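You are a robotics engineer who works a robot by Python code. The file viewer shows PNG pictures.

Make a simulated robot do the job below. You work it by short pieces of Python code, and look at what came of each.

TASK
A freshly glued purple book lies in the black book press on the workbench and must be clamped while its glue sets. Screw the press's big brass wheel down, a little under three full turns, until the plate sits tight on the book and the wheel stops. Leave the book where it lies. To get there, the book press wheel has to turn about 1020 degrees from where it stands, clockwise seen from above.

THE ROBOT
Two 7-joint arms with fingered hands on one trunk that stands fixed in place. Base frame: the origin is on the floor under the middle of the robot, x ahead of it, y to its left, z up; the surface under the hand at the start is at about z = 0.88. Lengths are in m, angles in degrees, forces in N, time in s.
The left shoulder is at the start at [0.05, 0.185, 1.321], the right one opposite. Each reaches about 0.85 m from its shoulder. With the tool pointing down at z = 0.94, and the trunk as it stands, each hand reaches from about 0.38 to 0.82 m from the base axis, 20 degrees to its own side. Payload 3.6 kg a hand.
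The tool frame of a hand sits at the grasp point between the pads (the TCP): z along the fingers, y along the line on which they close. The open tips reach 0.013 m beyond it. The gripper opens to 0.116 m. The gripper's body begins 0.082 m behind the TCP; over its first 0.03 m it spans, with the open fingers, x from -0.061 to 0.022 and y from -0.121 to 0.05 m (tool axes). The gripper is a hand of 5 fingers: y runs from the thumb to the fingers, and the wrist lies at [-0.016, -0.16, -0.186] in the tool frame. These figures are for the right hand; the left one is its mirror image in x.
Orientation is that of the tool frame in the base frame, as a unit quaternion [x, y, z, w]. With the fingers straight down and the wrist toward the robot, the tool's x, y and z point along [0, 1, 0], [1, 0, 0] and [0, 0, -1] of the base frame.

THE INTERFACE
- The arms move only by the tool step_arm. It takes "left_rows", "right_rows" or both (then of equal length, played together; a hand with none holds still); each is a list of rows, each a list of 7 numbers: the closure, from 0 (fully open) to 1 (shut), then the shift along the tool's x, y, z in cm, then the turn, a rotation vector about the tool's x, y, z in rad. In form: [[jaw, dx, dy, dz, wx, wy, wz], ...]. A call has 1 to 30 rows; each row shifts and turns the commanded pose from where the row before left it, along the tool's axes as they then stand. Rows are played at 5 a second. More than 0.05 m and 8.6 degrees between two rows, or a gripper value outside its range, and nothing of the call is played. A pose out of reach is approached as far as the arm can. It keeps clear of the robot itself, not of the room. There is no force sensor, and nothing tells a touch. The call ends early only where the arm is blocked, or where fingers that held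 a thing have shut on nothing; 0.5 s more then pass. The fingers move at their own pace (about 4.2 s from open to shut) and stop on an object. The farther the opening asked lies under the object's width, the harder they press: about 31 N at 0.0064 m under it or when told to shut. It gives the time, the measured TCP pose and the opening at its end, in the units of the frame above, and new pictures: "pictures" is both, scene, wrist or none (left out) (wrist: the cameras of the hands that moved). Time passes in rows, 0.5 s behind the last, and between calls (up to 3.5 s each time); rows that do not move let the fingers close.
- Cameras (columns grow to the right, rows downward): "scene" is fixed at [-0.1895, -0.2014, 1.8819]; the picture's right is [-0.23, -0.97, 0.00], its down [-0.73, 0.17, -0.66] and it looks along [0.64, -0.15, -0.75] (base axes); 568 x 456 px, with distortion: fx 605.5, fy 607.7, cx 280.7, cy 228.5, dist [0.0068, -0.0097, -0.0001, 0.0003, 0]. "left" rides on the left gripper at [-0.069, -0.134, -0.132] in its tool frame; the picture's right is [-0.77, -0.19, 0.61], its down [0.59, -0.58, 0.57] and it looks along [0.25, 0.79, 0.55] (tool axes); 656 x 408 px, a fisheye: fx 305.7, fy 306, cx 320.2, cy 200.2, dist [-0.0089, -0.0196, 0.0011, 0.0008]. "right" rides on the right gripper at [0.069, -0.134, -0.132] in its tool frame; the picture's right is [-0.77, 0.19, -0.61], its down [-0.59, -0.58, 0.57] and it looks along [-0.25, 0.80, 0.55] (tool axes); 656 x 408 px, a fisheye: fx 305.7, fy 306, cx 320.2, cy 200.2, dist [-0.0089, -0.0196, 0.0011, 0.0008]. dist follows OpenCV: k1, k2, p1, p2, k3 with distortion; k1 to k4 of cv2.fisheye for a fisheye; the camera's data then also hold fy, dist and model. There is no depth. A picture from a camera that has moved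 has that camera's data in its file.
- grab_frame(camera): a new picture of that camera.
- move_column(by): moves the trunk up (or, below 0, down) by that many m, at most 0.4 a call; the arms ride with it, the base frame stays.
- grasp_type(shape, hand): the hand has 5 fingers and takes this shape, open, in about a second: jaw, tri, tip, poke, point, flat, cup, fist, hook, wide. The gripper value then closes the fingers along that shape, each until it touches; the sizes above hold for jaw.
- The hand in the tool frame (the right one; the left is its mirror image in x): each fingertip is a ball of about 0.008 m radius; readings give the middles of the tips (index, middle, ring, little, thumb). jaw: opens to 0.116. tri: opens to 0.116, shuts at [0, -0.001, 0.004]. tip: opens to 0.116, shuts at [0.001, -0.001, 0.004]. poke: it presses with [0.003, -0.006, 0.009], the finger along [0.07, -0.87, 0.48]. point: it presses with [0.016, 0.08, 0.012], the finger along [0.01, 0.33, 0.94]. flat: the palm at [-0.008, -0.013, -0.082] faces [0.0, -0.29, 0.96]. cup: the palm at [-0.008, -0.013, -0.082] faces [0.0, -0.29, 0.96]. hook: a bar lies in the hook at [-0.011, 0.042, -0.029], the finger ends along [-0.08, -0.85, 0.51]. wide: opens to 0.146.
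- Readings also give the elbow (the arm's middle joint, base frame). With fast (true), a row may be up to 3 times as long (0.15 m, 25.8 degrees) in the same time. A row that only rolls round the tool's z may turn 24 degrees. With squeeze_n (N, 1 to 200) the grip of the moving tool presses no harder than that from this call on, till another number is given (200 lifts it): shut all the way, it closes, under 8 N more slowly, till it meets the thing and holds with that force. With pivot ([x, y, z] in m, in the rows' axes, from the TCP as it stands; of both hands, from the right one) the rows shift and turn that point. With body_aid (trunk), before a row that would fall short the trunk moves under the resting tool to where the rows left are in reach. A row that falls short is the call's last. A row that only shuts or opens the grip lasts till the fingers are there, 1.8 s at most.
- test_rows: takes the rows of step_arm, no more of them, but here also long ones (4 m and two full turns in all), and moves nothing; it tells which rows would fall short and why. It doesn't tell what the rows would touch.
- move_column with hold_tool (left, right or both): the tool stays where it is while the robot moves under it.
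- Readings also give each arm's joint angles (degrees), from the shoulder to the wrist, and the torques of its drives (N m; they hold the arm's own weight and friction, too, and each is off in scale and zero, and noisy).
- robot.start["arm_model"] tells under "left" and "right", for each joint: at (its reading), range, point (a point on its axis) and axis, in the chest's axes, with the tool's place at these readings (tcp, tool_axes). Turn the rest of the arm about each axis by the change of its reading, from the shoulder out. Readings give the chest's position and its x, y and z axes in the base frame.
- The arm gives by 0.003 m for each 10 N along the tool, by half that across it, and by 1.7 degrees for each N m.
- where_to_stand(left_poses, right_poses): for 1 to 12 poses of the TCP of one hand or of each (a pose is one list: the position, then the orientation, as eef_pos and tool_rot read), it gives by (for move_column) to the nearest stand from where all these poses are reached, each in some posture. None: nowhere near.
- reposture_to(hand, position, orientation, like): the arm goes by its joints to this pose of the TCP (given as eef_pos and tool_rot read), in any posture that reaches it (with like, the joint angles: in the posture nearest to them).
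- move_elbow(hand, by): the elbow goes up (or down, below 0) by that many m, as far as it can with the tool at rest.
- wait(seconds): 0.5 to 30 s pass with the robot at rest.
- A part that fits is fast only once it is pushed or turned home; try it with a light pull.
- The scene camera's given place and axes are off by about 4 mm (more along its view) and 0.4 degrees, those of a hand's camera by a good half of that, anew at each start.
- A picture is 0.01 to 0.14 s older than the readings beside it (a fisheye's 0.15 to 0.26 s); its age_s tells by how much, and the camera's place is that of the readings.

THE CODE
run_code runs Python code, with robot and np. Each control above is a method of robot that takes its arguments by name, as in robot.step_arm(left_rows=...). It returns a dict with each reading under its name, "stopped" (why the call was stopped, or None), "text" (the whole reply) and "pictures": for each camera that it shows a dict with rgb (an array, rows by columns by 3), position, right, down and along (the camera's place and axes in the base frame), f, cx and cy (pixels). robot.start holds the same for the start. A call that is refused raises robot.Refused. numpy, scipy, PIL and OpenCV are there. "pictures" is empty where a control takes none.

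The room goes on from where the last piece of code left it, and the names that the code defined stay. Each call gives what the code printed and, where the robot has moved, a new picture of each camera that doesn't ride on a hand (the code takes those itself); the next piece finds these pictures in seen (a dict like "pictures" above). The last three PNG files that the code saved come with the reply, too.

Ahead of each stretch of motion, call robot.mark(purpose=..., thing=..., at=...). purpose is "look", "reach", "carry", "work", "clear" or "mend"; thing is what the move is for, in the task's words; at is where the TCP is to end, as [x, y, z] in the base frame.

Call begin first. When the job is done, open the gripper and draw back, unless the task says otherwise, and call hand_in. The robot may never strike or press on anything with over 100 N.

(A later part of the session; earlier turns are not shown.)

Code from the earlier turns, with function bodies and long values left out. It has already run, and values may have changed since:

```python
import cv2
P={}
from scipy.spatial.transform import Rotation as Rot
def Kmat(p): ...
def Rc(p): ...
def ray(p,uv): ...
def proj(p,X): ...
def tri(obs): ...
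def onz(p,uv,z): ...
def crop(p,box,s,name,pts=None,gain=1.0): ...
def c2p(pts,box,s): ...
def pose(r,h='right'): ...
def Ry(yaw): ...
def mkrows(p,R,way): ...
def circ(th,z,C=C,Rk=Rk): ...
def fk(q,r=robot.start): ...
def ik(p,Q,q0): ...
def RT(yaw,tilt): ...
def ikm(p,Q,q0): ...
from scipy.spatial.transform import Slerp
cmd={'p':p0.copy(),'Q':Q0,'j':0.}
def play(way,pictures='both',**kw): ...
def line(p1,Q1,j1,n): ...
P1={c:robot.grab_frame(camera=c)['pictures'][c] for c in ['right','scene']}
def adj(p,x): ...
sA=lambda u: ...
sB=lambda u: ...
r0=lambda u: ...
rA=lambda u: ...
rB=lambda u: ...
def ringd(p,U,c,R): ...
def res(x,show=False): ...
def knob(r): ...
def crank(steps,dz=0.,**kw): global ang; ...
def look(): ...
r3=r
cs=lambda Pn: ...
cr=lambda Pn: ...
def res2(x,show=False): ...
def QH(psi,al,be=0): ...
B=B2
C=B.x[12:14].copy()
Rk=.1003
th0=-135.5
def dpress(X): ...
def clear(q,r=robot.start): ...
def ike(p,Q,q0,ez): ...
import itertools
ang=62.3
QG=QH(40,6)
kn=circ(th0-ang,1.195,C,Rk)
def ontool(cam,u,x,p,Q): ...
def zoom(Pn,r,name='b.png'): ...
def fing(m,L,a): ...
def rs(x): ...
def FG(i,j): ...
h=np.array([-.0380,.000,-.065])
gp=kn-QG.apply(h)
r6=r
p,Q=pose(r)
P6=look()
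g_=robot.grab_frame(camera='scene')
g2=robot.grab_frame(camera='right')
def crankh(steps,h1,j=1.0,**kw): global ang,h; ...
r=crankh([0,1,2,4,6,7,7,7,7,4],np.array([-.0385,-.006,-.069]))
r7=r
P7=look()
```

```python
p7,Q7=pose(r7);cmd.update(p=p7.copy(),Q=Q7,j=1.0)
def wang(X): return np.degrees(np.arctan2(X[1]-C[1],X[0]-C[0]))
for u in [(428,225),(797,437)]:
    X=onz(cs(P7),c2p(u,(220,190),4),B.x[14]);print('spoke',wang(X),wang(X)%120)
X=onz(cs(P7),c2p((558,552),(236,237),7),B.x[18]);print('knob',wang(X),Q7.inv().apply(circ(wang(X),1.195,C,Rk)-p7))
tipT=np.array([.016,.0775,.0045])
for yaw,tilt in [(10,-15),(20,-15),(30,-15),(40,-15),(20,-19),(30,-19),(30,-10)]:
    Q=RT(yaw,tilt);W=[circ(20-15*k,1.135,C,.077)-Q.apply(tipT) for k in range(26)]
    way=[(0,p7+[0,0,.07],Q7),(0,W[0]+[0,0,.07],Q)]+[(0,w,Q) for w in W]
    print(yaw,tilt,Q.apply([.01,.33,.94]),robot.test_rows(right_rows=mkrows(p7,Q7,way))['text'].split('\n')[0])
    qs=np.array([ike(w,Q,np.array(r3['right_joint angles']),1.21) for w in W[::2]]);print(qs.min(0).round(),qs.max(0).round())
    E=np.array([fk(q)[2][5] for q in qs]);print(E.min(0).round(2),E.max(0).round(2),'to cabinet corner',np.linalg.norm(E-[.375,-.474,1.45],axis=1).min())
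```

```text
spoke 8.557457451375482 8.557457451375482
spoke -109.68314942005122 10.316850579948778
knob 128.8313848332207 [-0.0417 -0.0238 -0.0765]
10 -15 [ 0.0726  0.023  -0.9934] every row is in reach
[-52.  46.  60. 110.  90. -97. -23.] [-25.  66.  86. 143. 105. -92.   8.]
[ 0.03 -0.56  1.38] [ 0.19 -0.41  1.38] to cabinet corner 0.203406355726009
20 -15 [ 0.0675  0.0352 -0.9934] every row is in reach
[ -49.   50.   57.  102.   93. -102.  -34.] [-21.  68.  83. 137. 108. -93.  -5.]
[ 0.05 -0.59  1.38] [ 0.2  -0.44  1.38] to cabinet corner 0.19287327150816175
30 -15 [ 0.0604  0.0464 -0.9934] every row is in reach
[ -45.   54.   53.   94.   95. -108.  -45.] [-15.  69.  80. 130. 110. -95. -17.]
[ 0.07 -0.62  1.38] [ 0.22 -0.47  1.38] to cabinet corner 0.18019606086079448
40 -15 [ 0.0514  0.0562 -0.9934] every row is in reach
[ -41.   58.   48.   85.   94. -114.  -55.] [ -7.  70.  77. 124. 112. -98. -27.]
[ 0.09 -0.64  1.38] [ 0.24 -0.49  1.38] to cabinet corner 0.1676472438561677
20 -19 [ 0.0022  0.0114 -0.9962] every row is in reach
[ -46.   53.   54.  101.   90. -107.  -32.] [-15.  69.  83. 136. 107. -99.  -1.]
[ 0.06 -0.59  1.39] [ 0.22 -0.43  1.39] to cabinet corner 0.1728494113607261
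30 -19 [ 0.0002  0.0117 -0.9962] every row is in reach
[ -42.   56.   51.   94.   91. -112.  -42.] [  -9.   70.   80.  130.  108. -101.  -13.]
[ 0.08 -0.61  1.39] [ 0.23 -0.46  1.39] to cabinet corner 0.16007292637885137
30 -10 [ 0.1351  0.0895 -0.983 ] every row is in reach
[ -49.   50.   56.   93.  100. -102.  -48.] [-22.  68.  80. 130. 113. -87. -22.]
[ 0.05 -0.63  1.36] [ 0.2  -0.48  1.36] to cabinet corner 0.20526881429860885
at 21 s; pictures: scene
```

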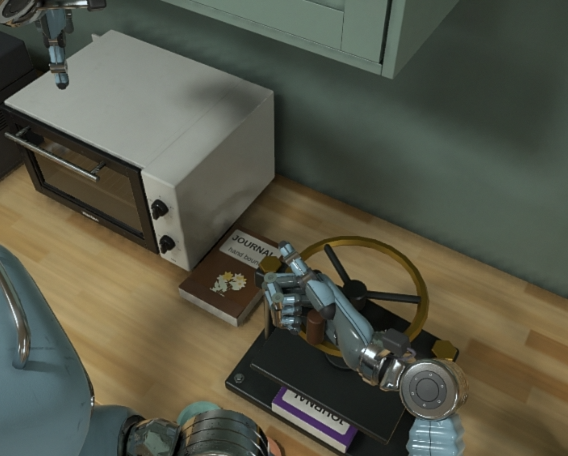

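```python
QG=RT(25,-17);RF=.074
pre=circ(27,1.205,C,RF)-QG.apply(tipT)
box=np.array(list(itertools.product([-.062,.024],[-.091,.045],[-.132,-.015])))
off=Q7.apply([0,.29,-.96])*.003
w=[(.93,p7+off+[0,0,.012],Q7),(.9,p7+off+[0,0,.038],Q7),(.85,p7+off+[0,0,.062],Q7)]
sl=Slerp([0,1],Rot.concatenate([Q7,QG]));print(np.degrees((Q7.inv()*QG).magnitude()),pre)
n=14;a0=p7+off+[0,0,.072]
for k in range(1,n+1):
    s=k/n;p=a0+(pre-a0)*s;Q=sl(s);p[2]+=0.022*np.sin(np.pi*s);w.append((.85-.6*s,p,Q))
box2=np.array(list(itertools.product([-.062,.024],[-.091,.065],[-.132,-.003])))
print([round(float((p+Q.apply(box))[:,2].min()),3) for j,p,Q in w]);print([round(float((p+Q.apply(box2))[:,2].min()),3) for j,p,Q in w])
w=[(.93,p,Q) for j,p,Q in w]
t=robot.test_rows(right_rows=mkrows(cmd['p'],cmd['Q'],w))['text'];print(t)
assert 'every row' in t and min((p+Q.apply(box))[:,2].min() for j,p,Q in w[3:])>1.224
robot.mark(purpose='mend',thing='spoke of the book press wheel',at=list(map(float,pre)))
r=play(w,pictures='none');print(r['right_elbow'])
if r['stopped'] is None:
    r=robot.grasp_type(shape='point',hand='right');cmd['j']=0.;print(r['right_fingertips'],r['right_gripper_width'],pose(r)[0]);r8=r
ang=95.3
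P8=look()
```

```text
94.37269213056415 [ 0.2883 -0.4362  1.232 ]
[1.177, 1.203, 1.227, 1.24, 1.243, 1.246, 1.249, 1.251, 1.253, 1.254, 1.253, 1.252, 1.25, 1.247, 1.243, 1.238, 1.233]
[1.175, 1.201, 1.225, 1.236, 1.238, 1.24, 1.242, 1.243, 1.243, 1.243, 1.242, 1.239, 1.236, 1.232, 1.227, 1.222, 1.216]
every row is in reach
right fingertips at the last pose, as now bent (base frame): [[0.29, -0.426, 1.289], [0.297, -0.444, 1.287], [0.298, -0.463, 1.287], [0.306, -0.479, 1.285], [0.329, -0.372, 1.272]]
t 25.1 stopped None pos [ 0.2897 -0.4356  1.2308] err mm [ 1.4  0.6 -1.2] rot err [ 0.06  0.16 -0.08] w 0.0027
 q [-28.5, 80.6, 65.5, 111.5, 106.3, -95.8, -12.3] tau [2.41, 10.26, 6.36, 0.37, 0.26, 1.08, 0.08]
[-0.0267, -0.5023, 1.2845]
[[0.0164, 0.0805, 0.0004], [-0.0098, -0.0269, -0.0454], [-0.0263, -0.0307, -0.0532], [-0.0374, -0.0328, -0.0592], [0.0201, 0.0311, -0.0383]] 0.0 [ 0.2895 -0.4354  1.2311]
at 27 s; pictures: scene, a.png, b.png
```

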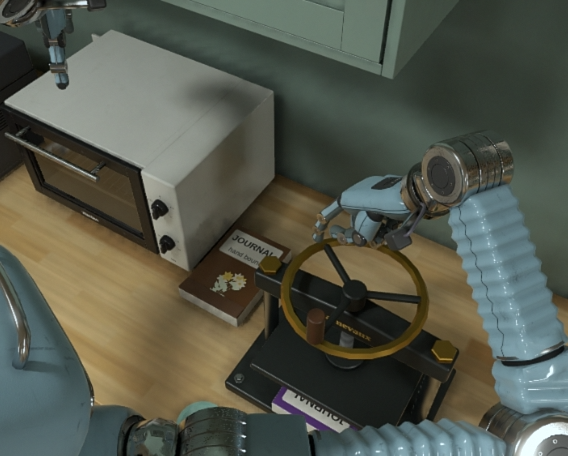

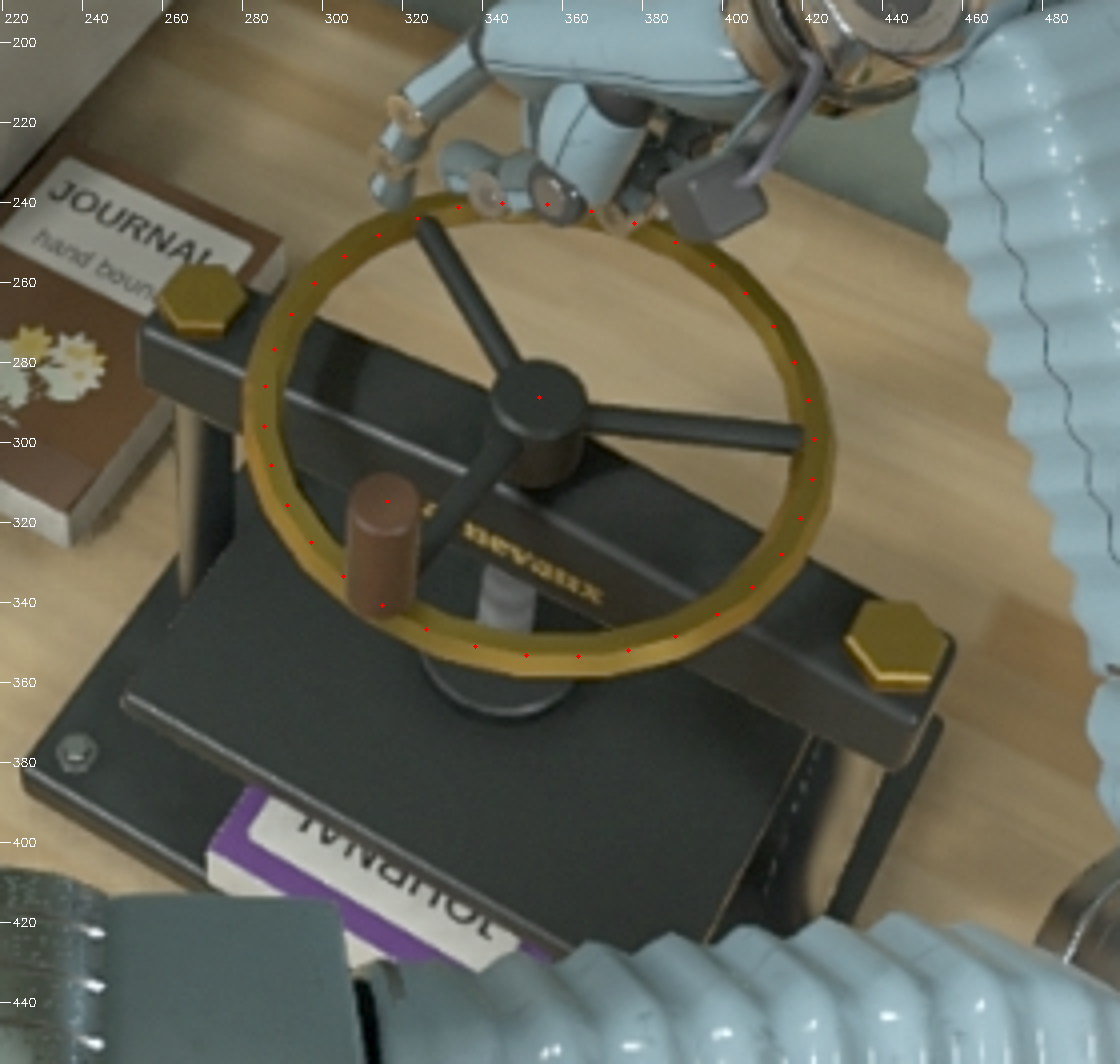

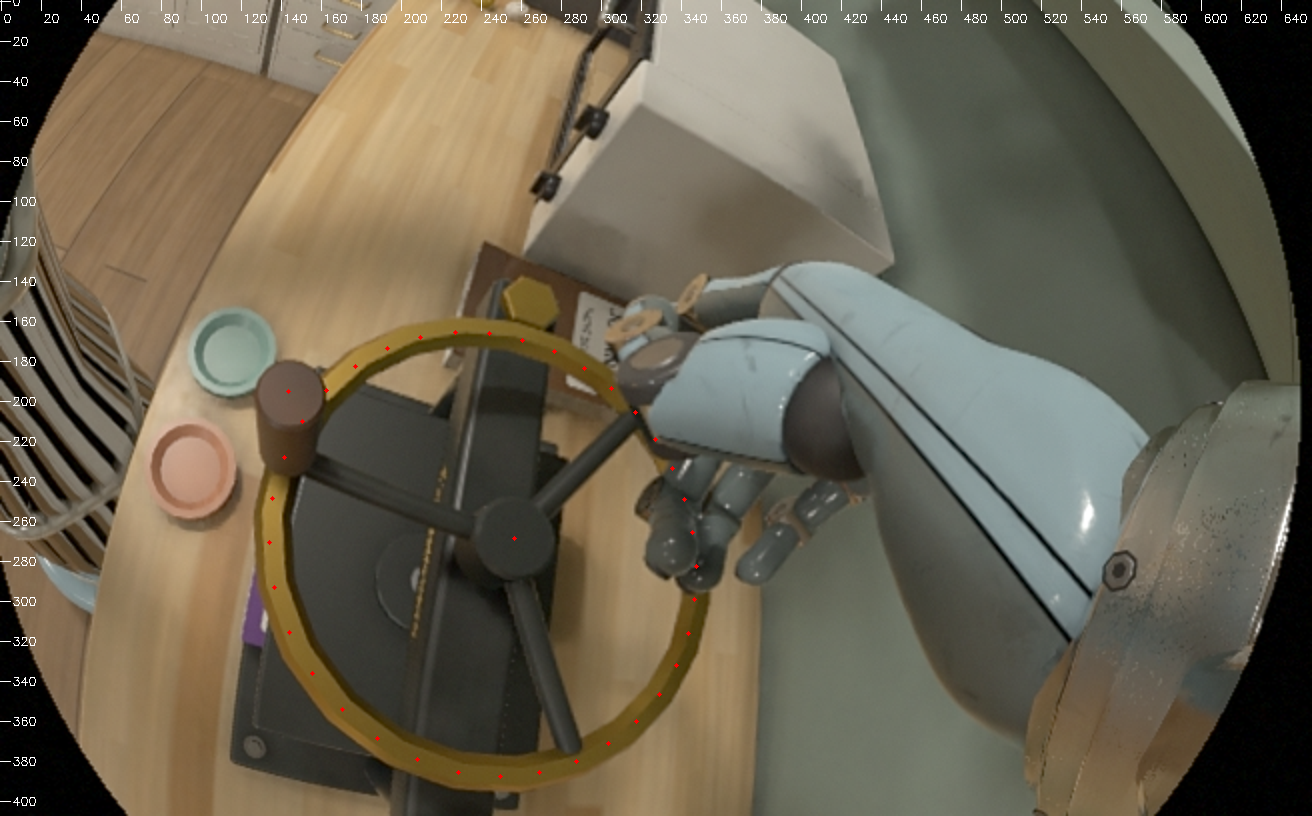

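```python
p8,Q8=pose(r8);tipT=np.array(r8['right_fingertips'][0])
for n_,u,x in [('tip',(393,192),.0164),('dip',(385,160),.025),('pip',(403,113),.024),('mcp',(478,45),.016)]:
    X=ontool(cs(P8),c2p(u,(220,190),4),x,p8,Q8);print(n_,X,'rel tip base',Q8.apply(X-[x-.016,0,0]-tipT))
print('beam corner',tri([(cs(P1),sB((1143,703))),(cr(P1),rB((617,932)))]))
print('beam corner',tri([(cs(P),sA((183,263))),(cr(P),r0((398,115))),(cr(P8),c2p((497,286),(0,0),2))]))
print('tips base',p8+Q8.apply(r8['right_fingertips']))
crop(P8['scene'],(290,165,430,275),8,'a.png',gain=1.4,pts=proj(cs(P8),p8+Q8.apply(r8['right_fingertips'])))
```

```text
tip [0.0164 0.0835 0.0031] rel tip base [ 0.002   0.0005 -0.0034]
dip [ 0.025   0.0721 -0.0219] rel tip base [-0.0013 -0.0011  0.0238]
pip [ 0.024   0.0574 -0.0485] rel tip base [-0.007  -0.0038  0.0535]
mcp [ 0.016   0.0198 -0.0881] rel tip base [-0.0292 -0.0141  0.1023]
beam corner (array([ 0.1557, -0.5277,  1.1055]), [array([-0.3, -0.4]), array([-0.5,  0.5])])
beam corner (array([ 0.384 , -0.2978,  1.1079]), [array([-0.2,  0.4]), array([-0.4,  1.2]), array([ 1.5, -0.9])])
tips base [[ 0.3525 -0.3883  1.2074]
 [ 0.2822 -0.4497  1.2823]
 [ 0.2879 -0.4652  1.2909]
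 [ 0.2923 -0.4754  1.2972]
 [ 0.3182 -0.4001  1.2588]]
at 27 s; pictures: a.png
```

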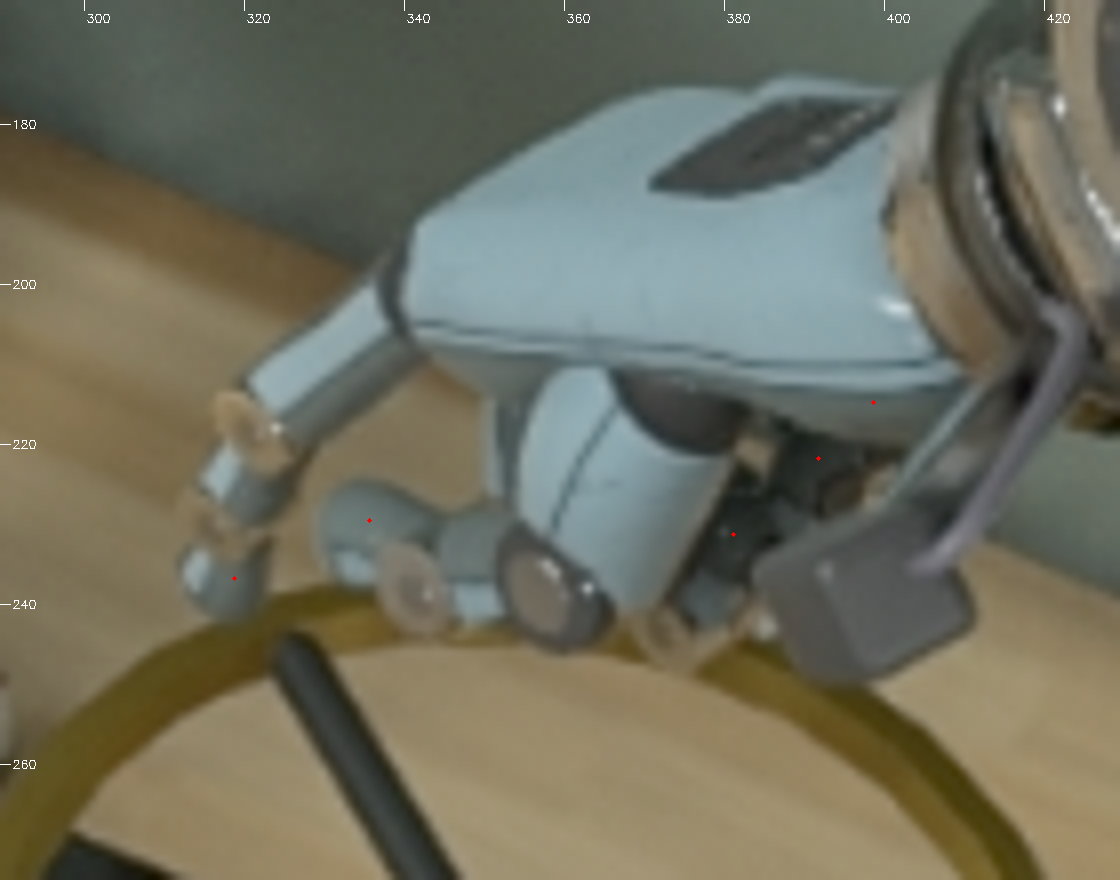

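```python
ZF=1.136;RF=.074
def fpos(a,z=None,rf=None): return circ(115.-a,ZF if z is None else z,C,RF if rf is None else rf)-QG.apply(tipT)-[.001,0,0]
def state(r):
    p,Q=pose(r);t=np.array(r['right_fingertips'][0]);X=p+Q.apply(t)
    a=(115-wang(X)-ang+180)%360-180+ang
    print(' finger bend mm',((t-tipT)*1000).round(1),'tip',X,'r',np.hypot(*(X[:2]-C)).round(4),'turned(tip)',round(a,1),'cmd',ang,'elbow',r['right_elbow'])
def spin(steps,**kw):
    global ang
    a=ang+np.cumsum(steps);w=[(0.,fpos(b),QG) for b in a]
    t=robot.test_rows(right_rows=mkrows(cmd['p'],cmd['Q'],w))['text'].split('\n')[0]
    assert 'every row' in t,t
    robot.mark(purpose='work',thing='book press wheel',at=list(map(float,w[-1][1])))
    r=play(w,pictures='none',**kw);ang=float(a[-1]);state(r);return r
ang=88.
robot.mark(purpose='reach',thing='spoke of the book press wheel',at=list(map(float,fpos(ang))))
r=play(line(fpos(ang),QG,0.,5),pictures='none');state(r)
if r['stopped'] is None and abs(pose(r)[0][2]-cmd['p'][2])<.003:
    r=spin([3,4,5,7,9]+[10]*8+[7,3]);r9=r
P9=look()
```

```text
t 28.1 stopped None pos [ 0.2843 -0.4349  1.158 ] err mm [ 0.5  3.3 -1.9] rot err [ 0.34 -0.02 -0.11] w 0.108
 q [-31.5, 72.0, 58.5, 117.8, 99.8, -88.8, -15.9] tau [1.28, 9.87, 6.91, 0.83, 0.22, 0.89, -0.02]
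 finger bend mm [-0.3 -3.2  3.5] tip [ 0.3436 -0.3895  1.132 ] r 0.0711 turned(tip) 85.5 cmd 88.0 elbow [-0.0528, -0.4923, 1.2452]
t 31.6 stopped None pos [ 0.2207 -0.5449  1.1593] err mm [ 4.1  0.9 -0.6] rot err [ 0.28 -0.3  -0.44] w 0.108
 q [-36.1, 67.1, 68.8, 99.1, 100.7, -98.9, -38.6] tau [-2.8, 11.02, 6.23, 0.98, 0.08, -0.65, -0.11]
 finger bend mm [-0.4 -5.6  5.3] tip [ 0.2778 -0.5011  1.1325] r 0.0767 turned(tip) 207.8 cmd 206.0 elbow [-0.0809, -0.4796, 1.2336]
at 32 s; pictures: scene, a.png, b.png
```

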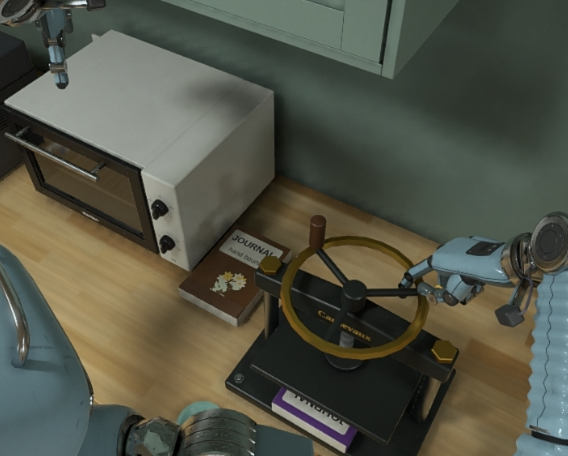

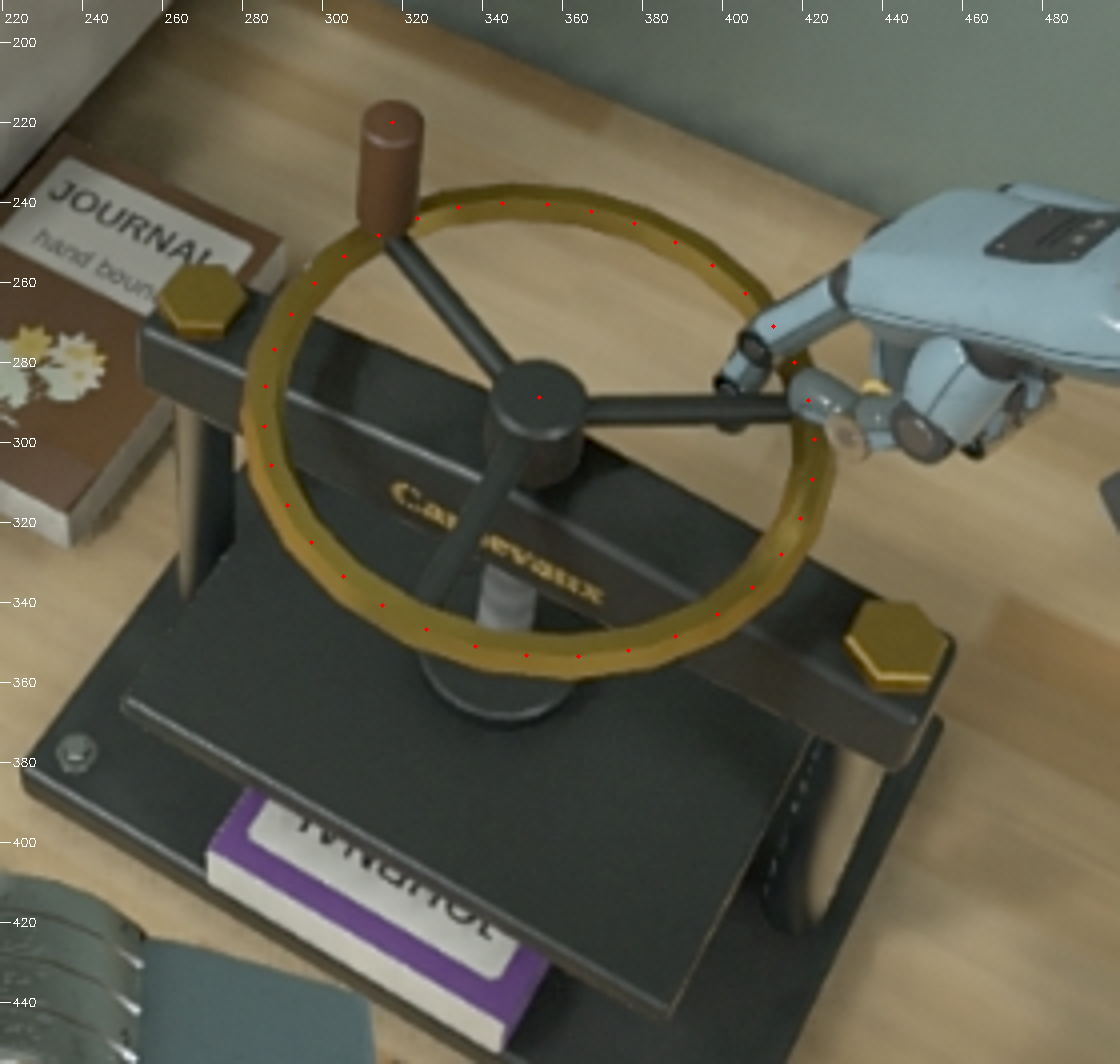

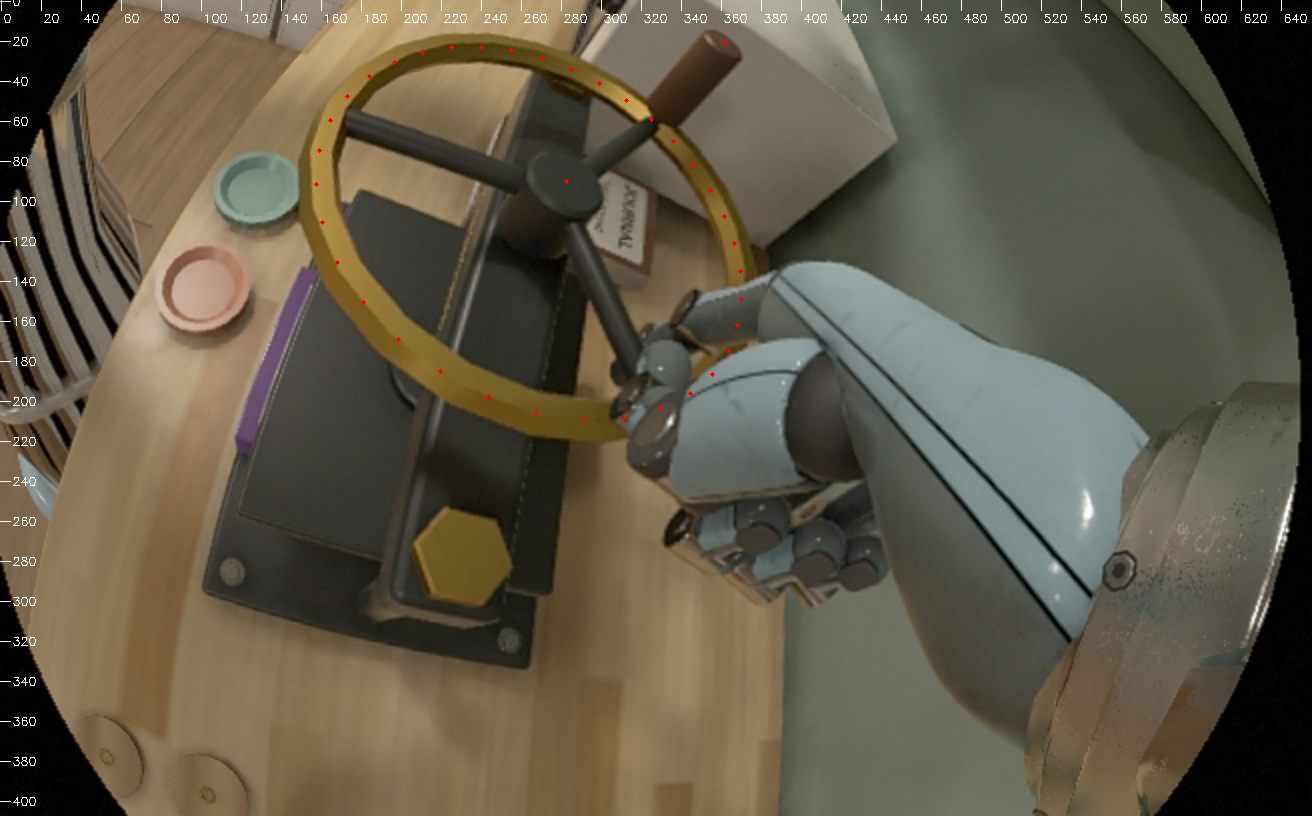

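```python
r=spin([4,8]+[12]*26+[9,4]);r10=r
P10=look()
```

```text
t 38.1 stopped None pos [ 0.2488 -0.5386  1.1616] err mm [3.2 1.9 1.7] rot err [ 0.55 -0.4   0.11] w 0.108
 q [-38.8, 71.9, 64.8, 97.6, 103.7, -92.2, -38.1] tau [-1.77, 10.0, 6.07, 0.45, -0.36, -0.56, -0.11]
 finger bend mm [-3.4 -4.8  4.3] tip [ 0.3078 -0.4964  1.1358] r 0.0766 turned(tip) 545.0 cmd 543.0 elbow [-0.0755, -0.4878, 1.2596]
at 38 s; pictures: scene, a.png, b.png
```

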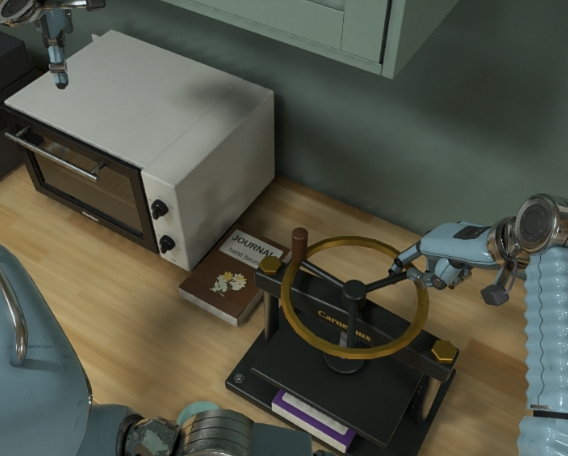

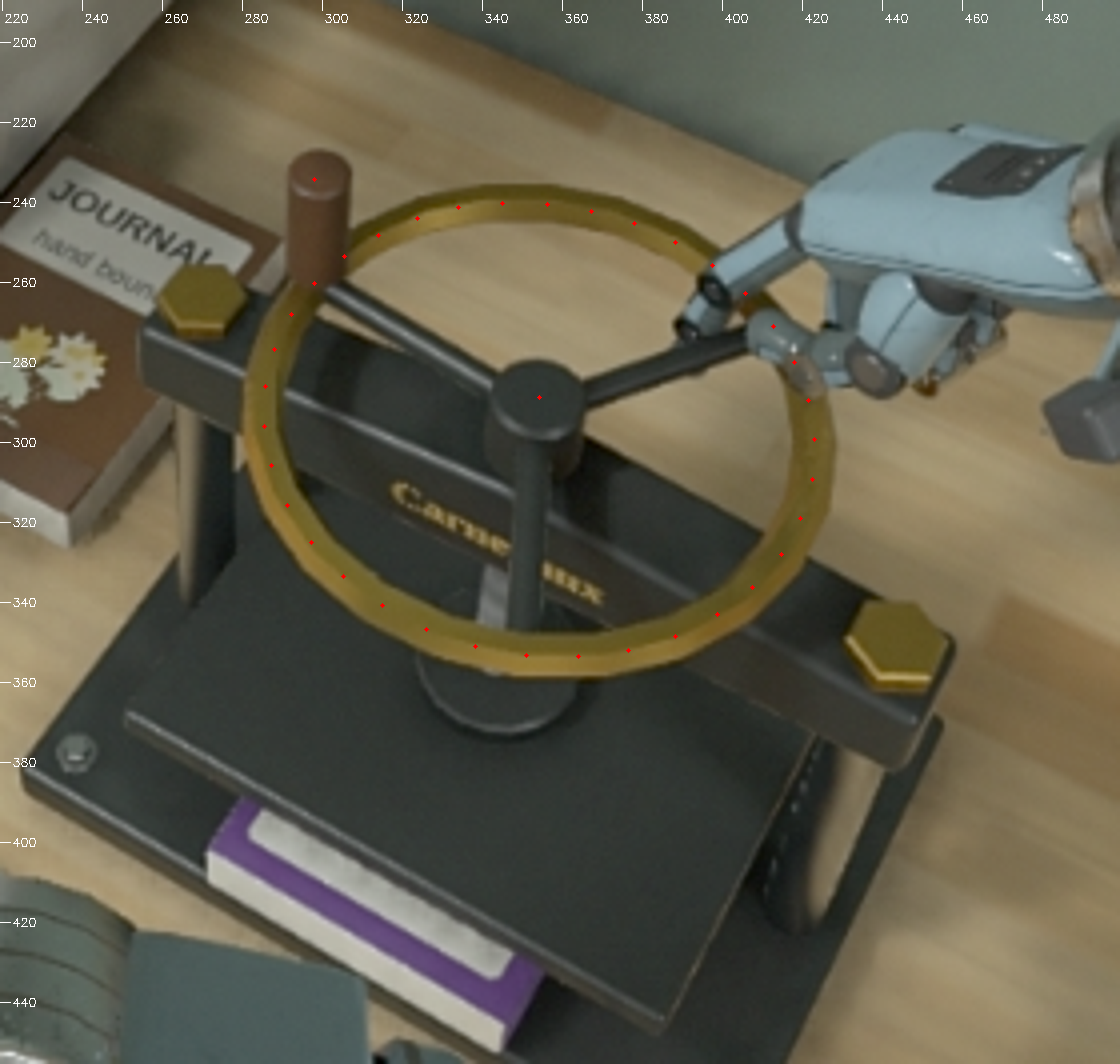

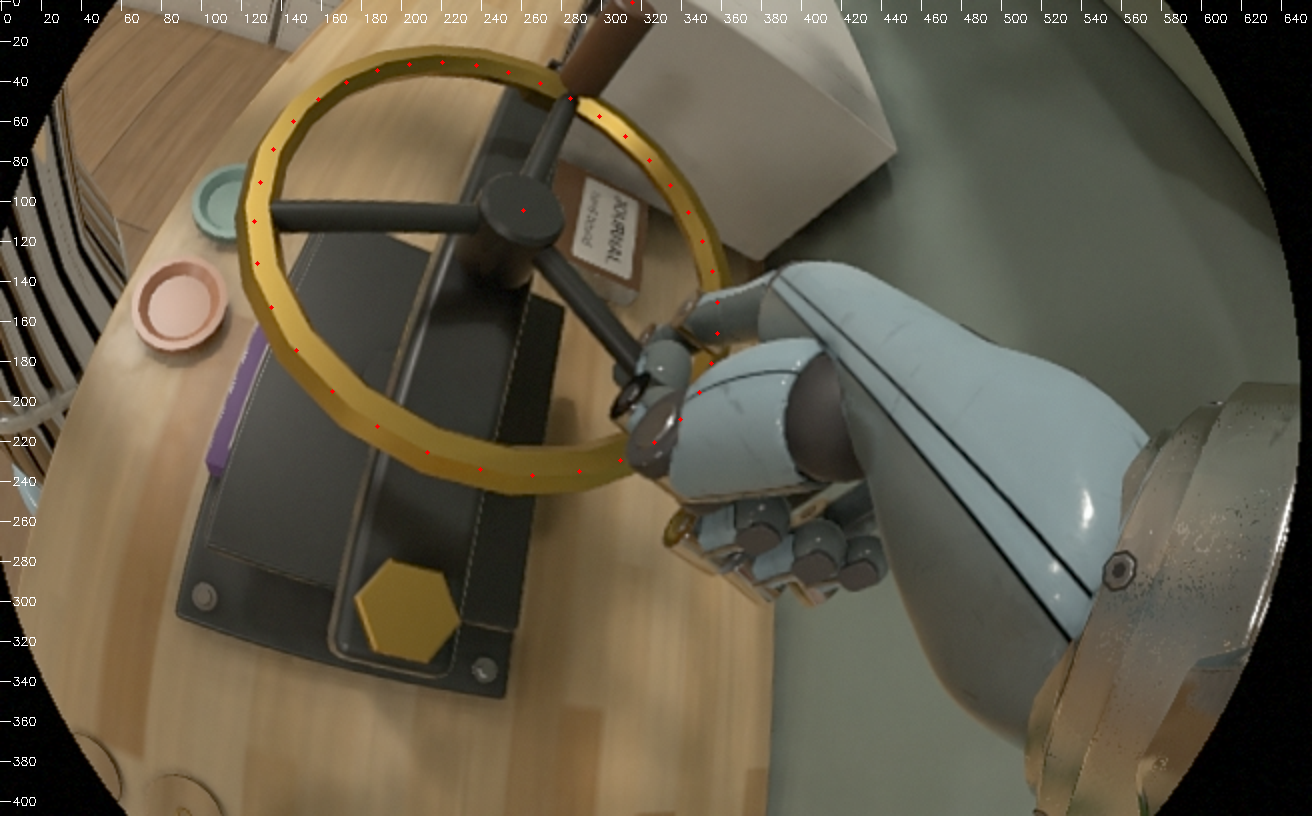

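```python
r=spin([4,8]+[13]*26+[9,4]);r11=r
p,Q=pose(r)
if r['stopped'] is None and np.linalg.norm(p-cmd['p'])<.007 and np.linalg.norm(np.array(r['right_fingertips'][0])-[.016,.076,.005])<.007:
    r=spin([4,8,10,10,8,4]);r12=r
P12=look()
```

```text
t 44.6 stopped None pos [ 0.2446 -0.5393  1.1601] err mm [2.6 2.5 0.2] rot err [ 0.4  -0.42  0.23] w 0.108
 q [-41.6, 72.6, 66.1, 97.3, 105.3, -91.0, -38.9] tau [-2.26, 10.36, 6.4, 0.29, -0.32, -0.24, -0.07]
 finger bend mm [-2.7 -6.   5.5] tip [ 0.3018 -0.4971  1.1334] r 0.0754 turned(tip) 909.4 cmd 906.0 elbow [-0.0772, -0.4887, 1.2642]
t 46.3 stopped None pos [ 0.1911 -0.539   1.1577] err mm [ 4.5 -0.1 -2.2] rot err [ 0.32 -0.45 -0.34] w 0.108
 q [-45.5, 64.7, 73.9, 102.5, 105.1, -96.3, -40.2] tau [-3.36, 8.41, 6.04, 2.07, 0.88, -0.94, -0.17]
 finger bend mm [-1.3 -5.3  4.9] tip [ 0.249  -0.4958  1.1313] r 0.0784 turned(tip) 949.6 cmd 950.0 elbow [-0.1151, -0.4713, 1.2444]
at 46 s; pictures: scene, a.png, b.png
```

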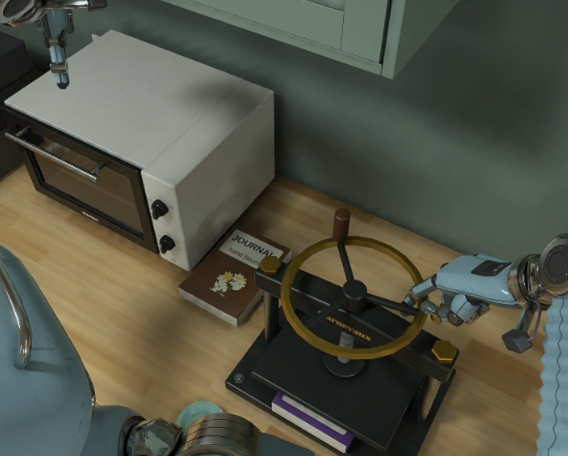

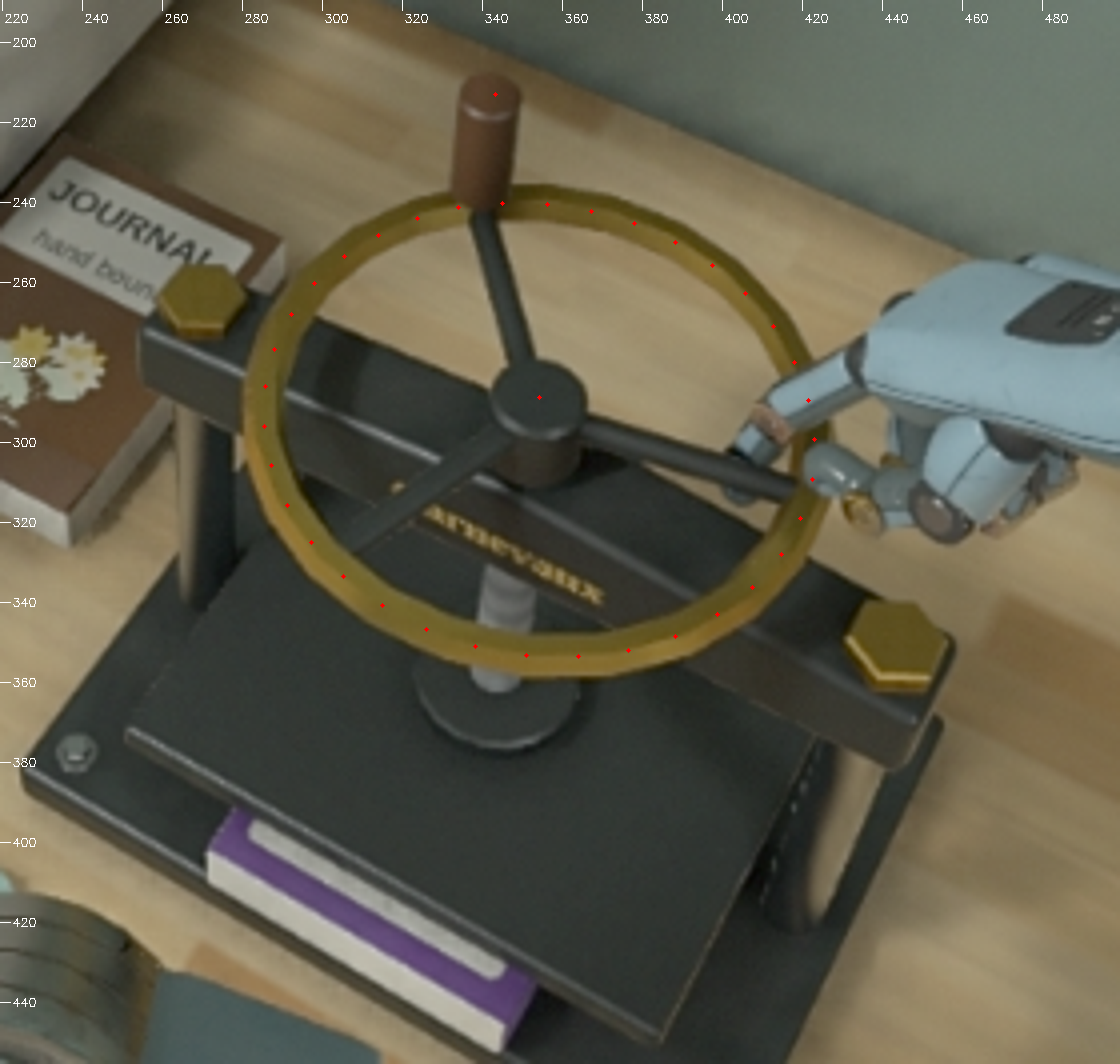

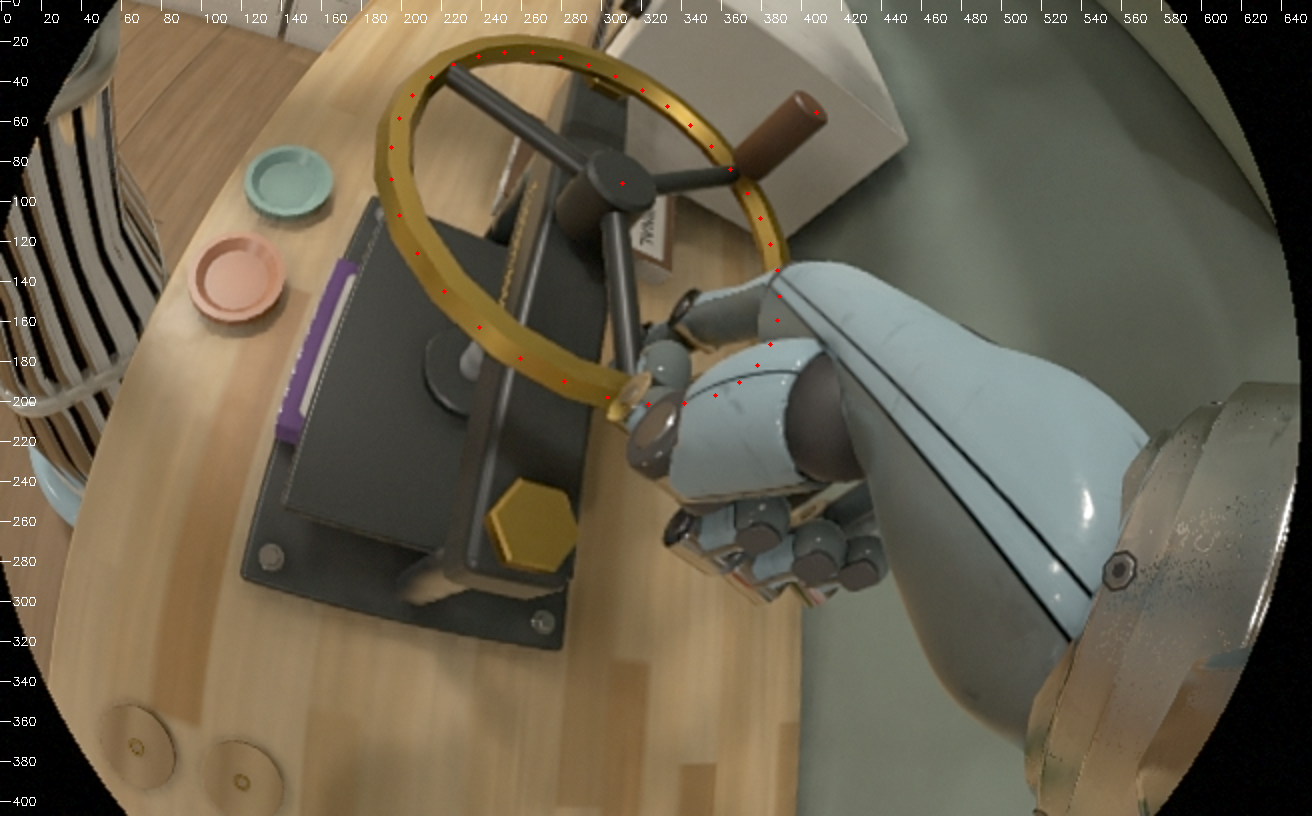

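```python
def knobang(Pn,guess):
    im=Pn['scene']['rgb'].astype(float);R_,G_,B_=im[...,0],im[...,1],im[...,2]
    m=((R_>1.42*G_)&(R_>35)&(G_<2.1*B_)).astype(np.float32);m=cv2.resize(m,None,fx=4,fy=4,interpolation=cv2.INTER_NEAREST)
    t=np.radians(np.arange(0,360,20));o=np.c_[np.cos(t),np.sin(t),0*t]*.011;best=[]
    A=np.arange(guess-25,guess+10,.25)
    for a in A:
        U=proj(cs(Pn),np.r_[circ(th0-a,1.216,C,Rk)+o,circ(th0-a,1.162,C,Rk)+o]);k=np.zeros(m.shape,np.uint8)
        cv2.fillConvexPoly(k,cv2.convexHull(np.round((U+.5)*4-.5).astype(np.int32)),1);best.append(m[k>0].mean())
    b=np.array(best);wt=np.maximum(b-.8*b.max(),0);return round(float((A*wt).sum()/wt.sum()),1),round(float(b.max()),2)
print(knobang(P1,0),knobang(P9,206),knobang(P10,543),knobang(P12,950))
r=spin([3,6,7,7,7,7,6,5,4,4,3,3,3,3,2]);r13=r
P13=look();print(knobang(P13,ang))
```

```text
(-2.1, 0.57) (205.9, 0.7) (544.6, 0.67) (948.0, 0.61)
t 49.8 stopped None pos [ 0.1452 -0.4668  1.1567] err mm [ 1.  -1.4 -3.2] rot err [ 0.11  0.09 -0.41] w 0.0
 q [-50.0, 53.6, 81.2, 121.6, 108.2, -98.0, -31.8] tau [-3.42, 8.59, 5.48, 1.66, 2.0, 0.78, -0.01]
 finger bend mm [-0.8 -3.6  2.8] tip [ 0.2047 -0.4224  1.1311] r 0.077 turned(tip) 1016.6 cmd 1020.0 elbow [-0.1638, -0.4354, 1.2245]
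(1013.9, 0.51)
at 50 s; pictures: scene, a.png, b.png
```

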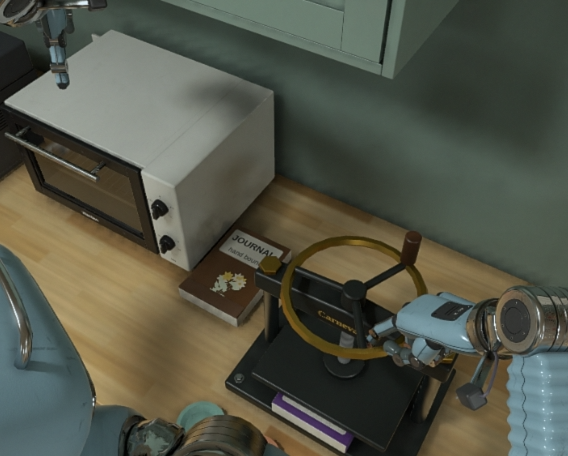

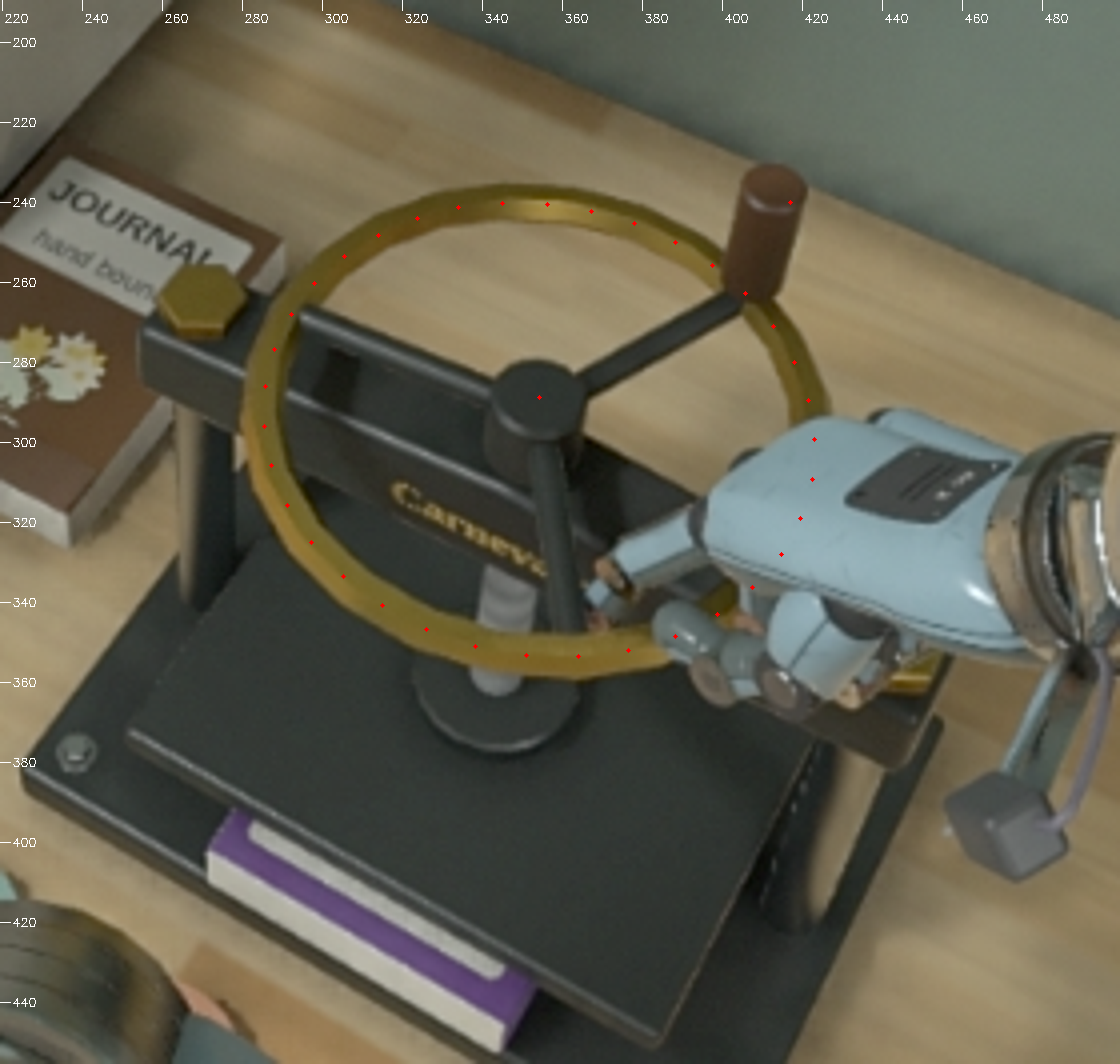

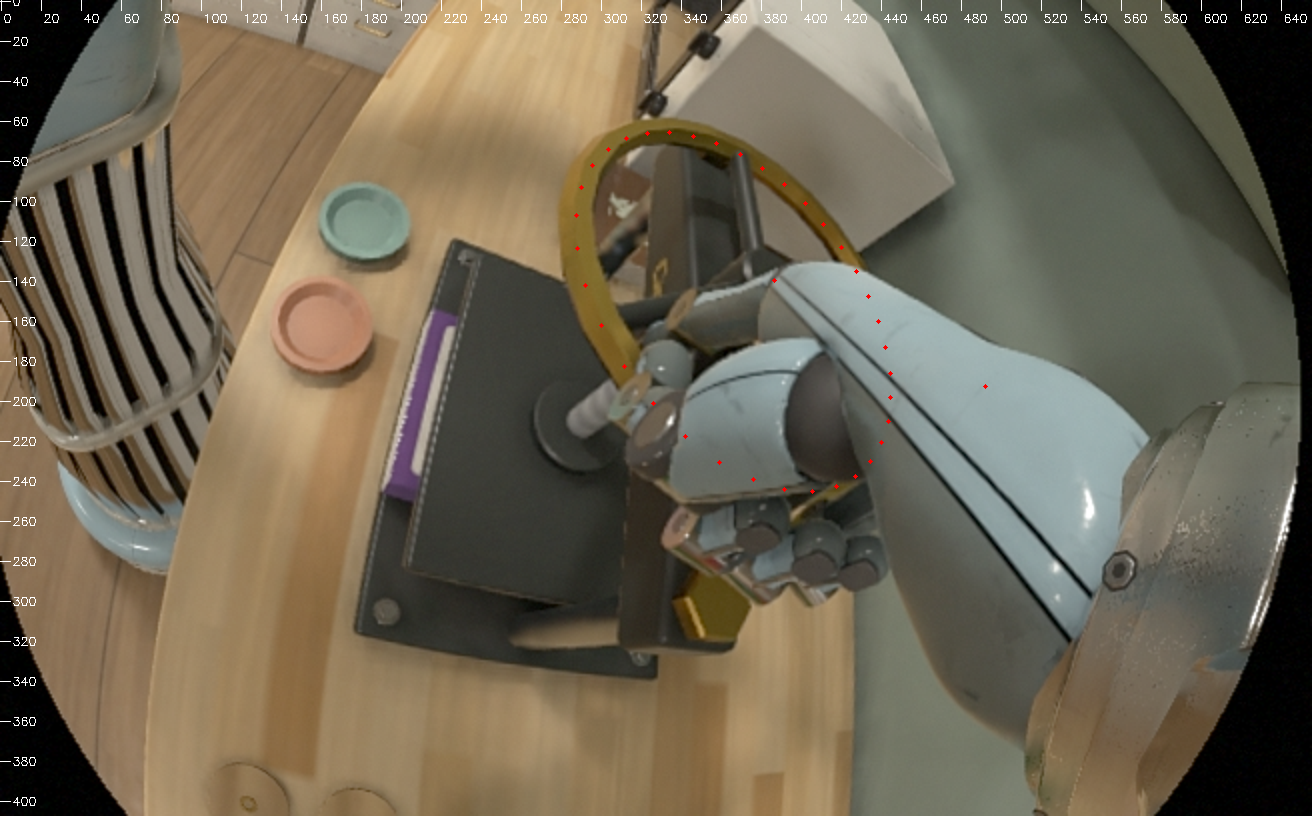

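```python
r=spin([2,2.5,2.5,2,2]);r14=r
P14=look();print(knobang(P14,ang))
```

```text
t 51.3 stopped None pos [ 0.1467 -0.4554  1.1582] err mm [-0.  -4.  -1.7] rot err [ 0.04  0.05 -0.91] w 0.108
 q [-50.1, 53.4, 81.5, 124.4, 108.5, -97.2, -28.9] tau [-2.87, 7.76, 4.3, 3.01, 3.08, 0.92, 0.02]
 finger bend mm [-2.6 -5.2  6.1] tip [ 0.205  -0.4142  1.1299] r 0.0773 turned(tip) 1022.7 cmd 1031.0 elbow [-0.1664, -0.4398, 1.2233]
(1020.5, 0.51)
at 51 s; pictures: scene, a.png, b.png
```

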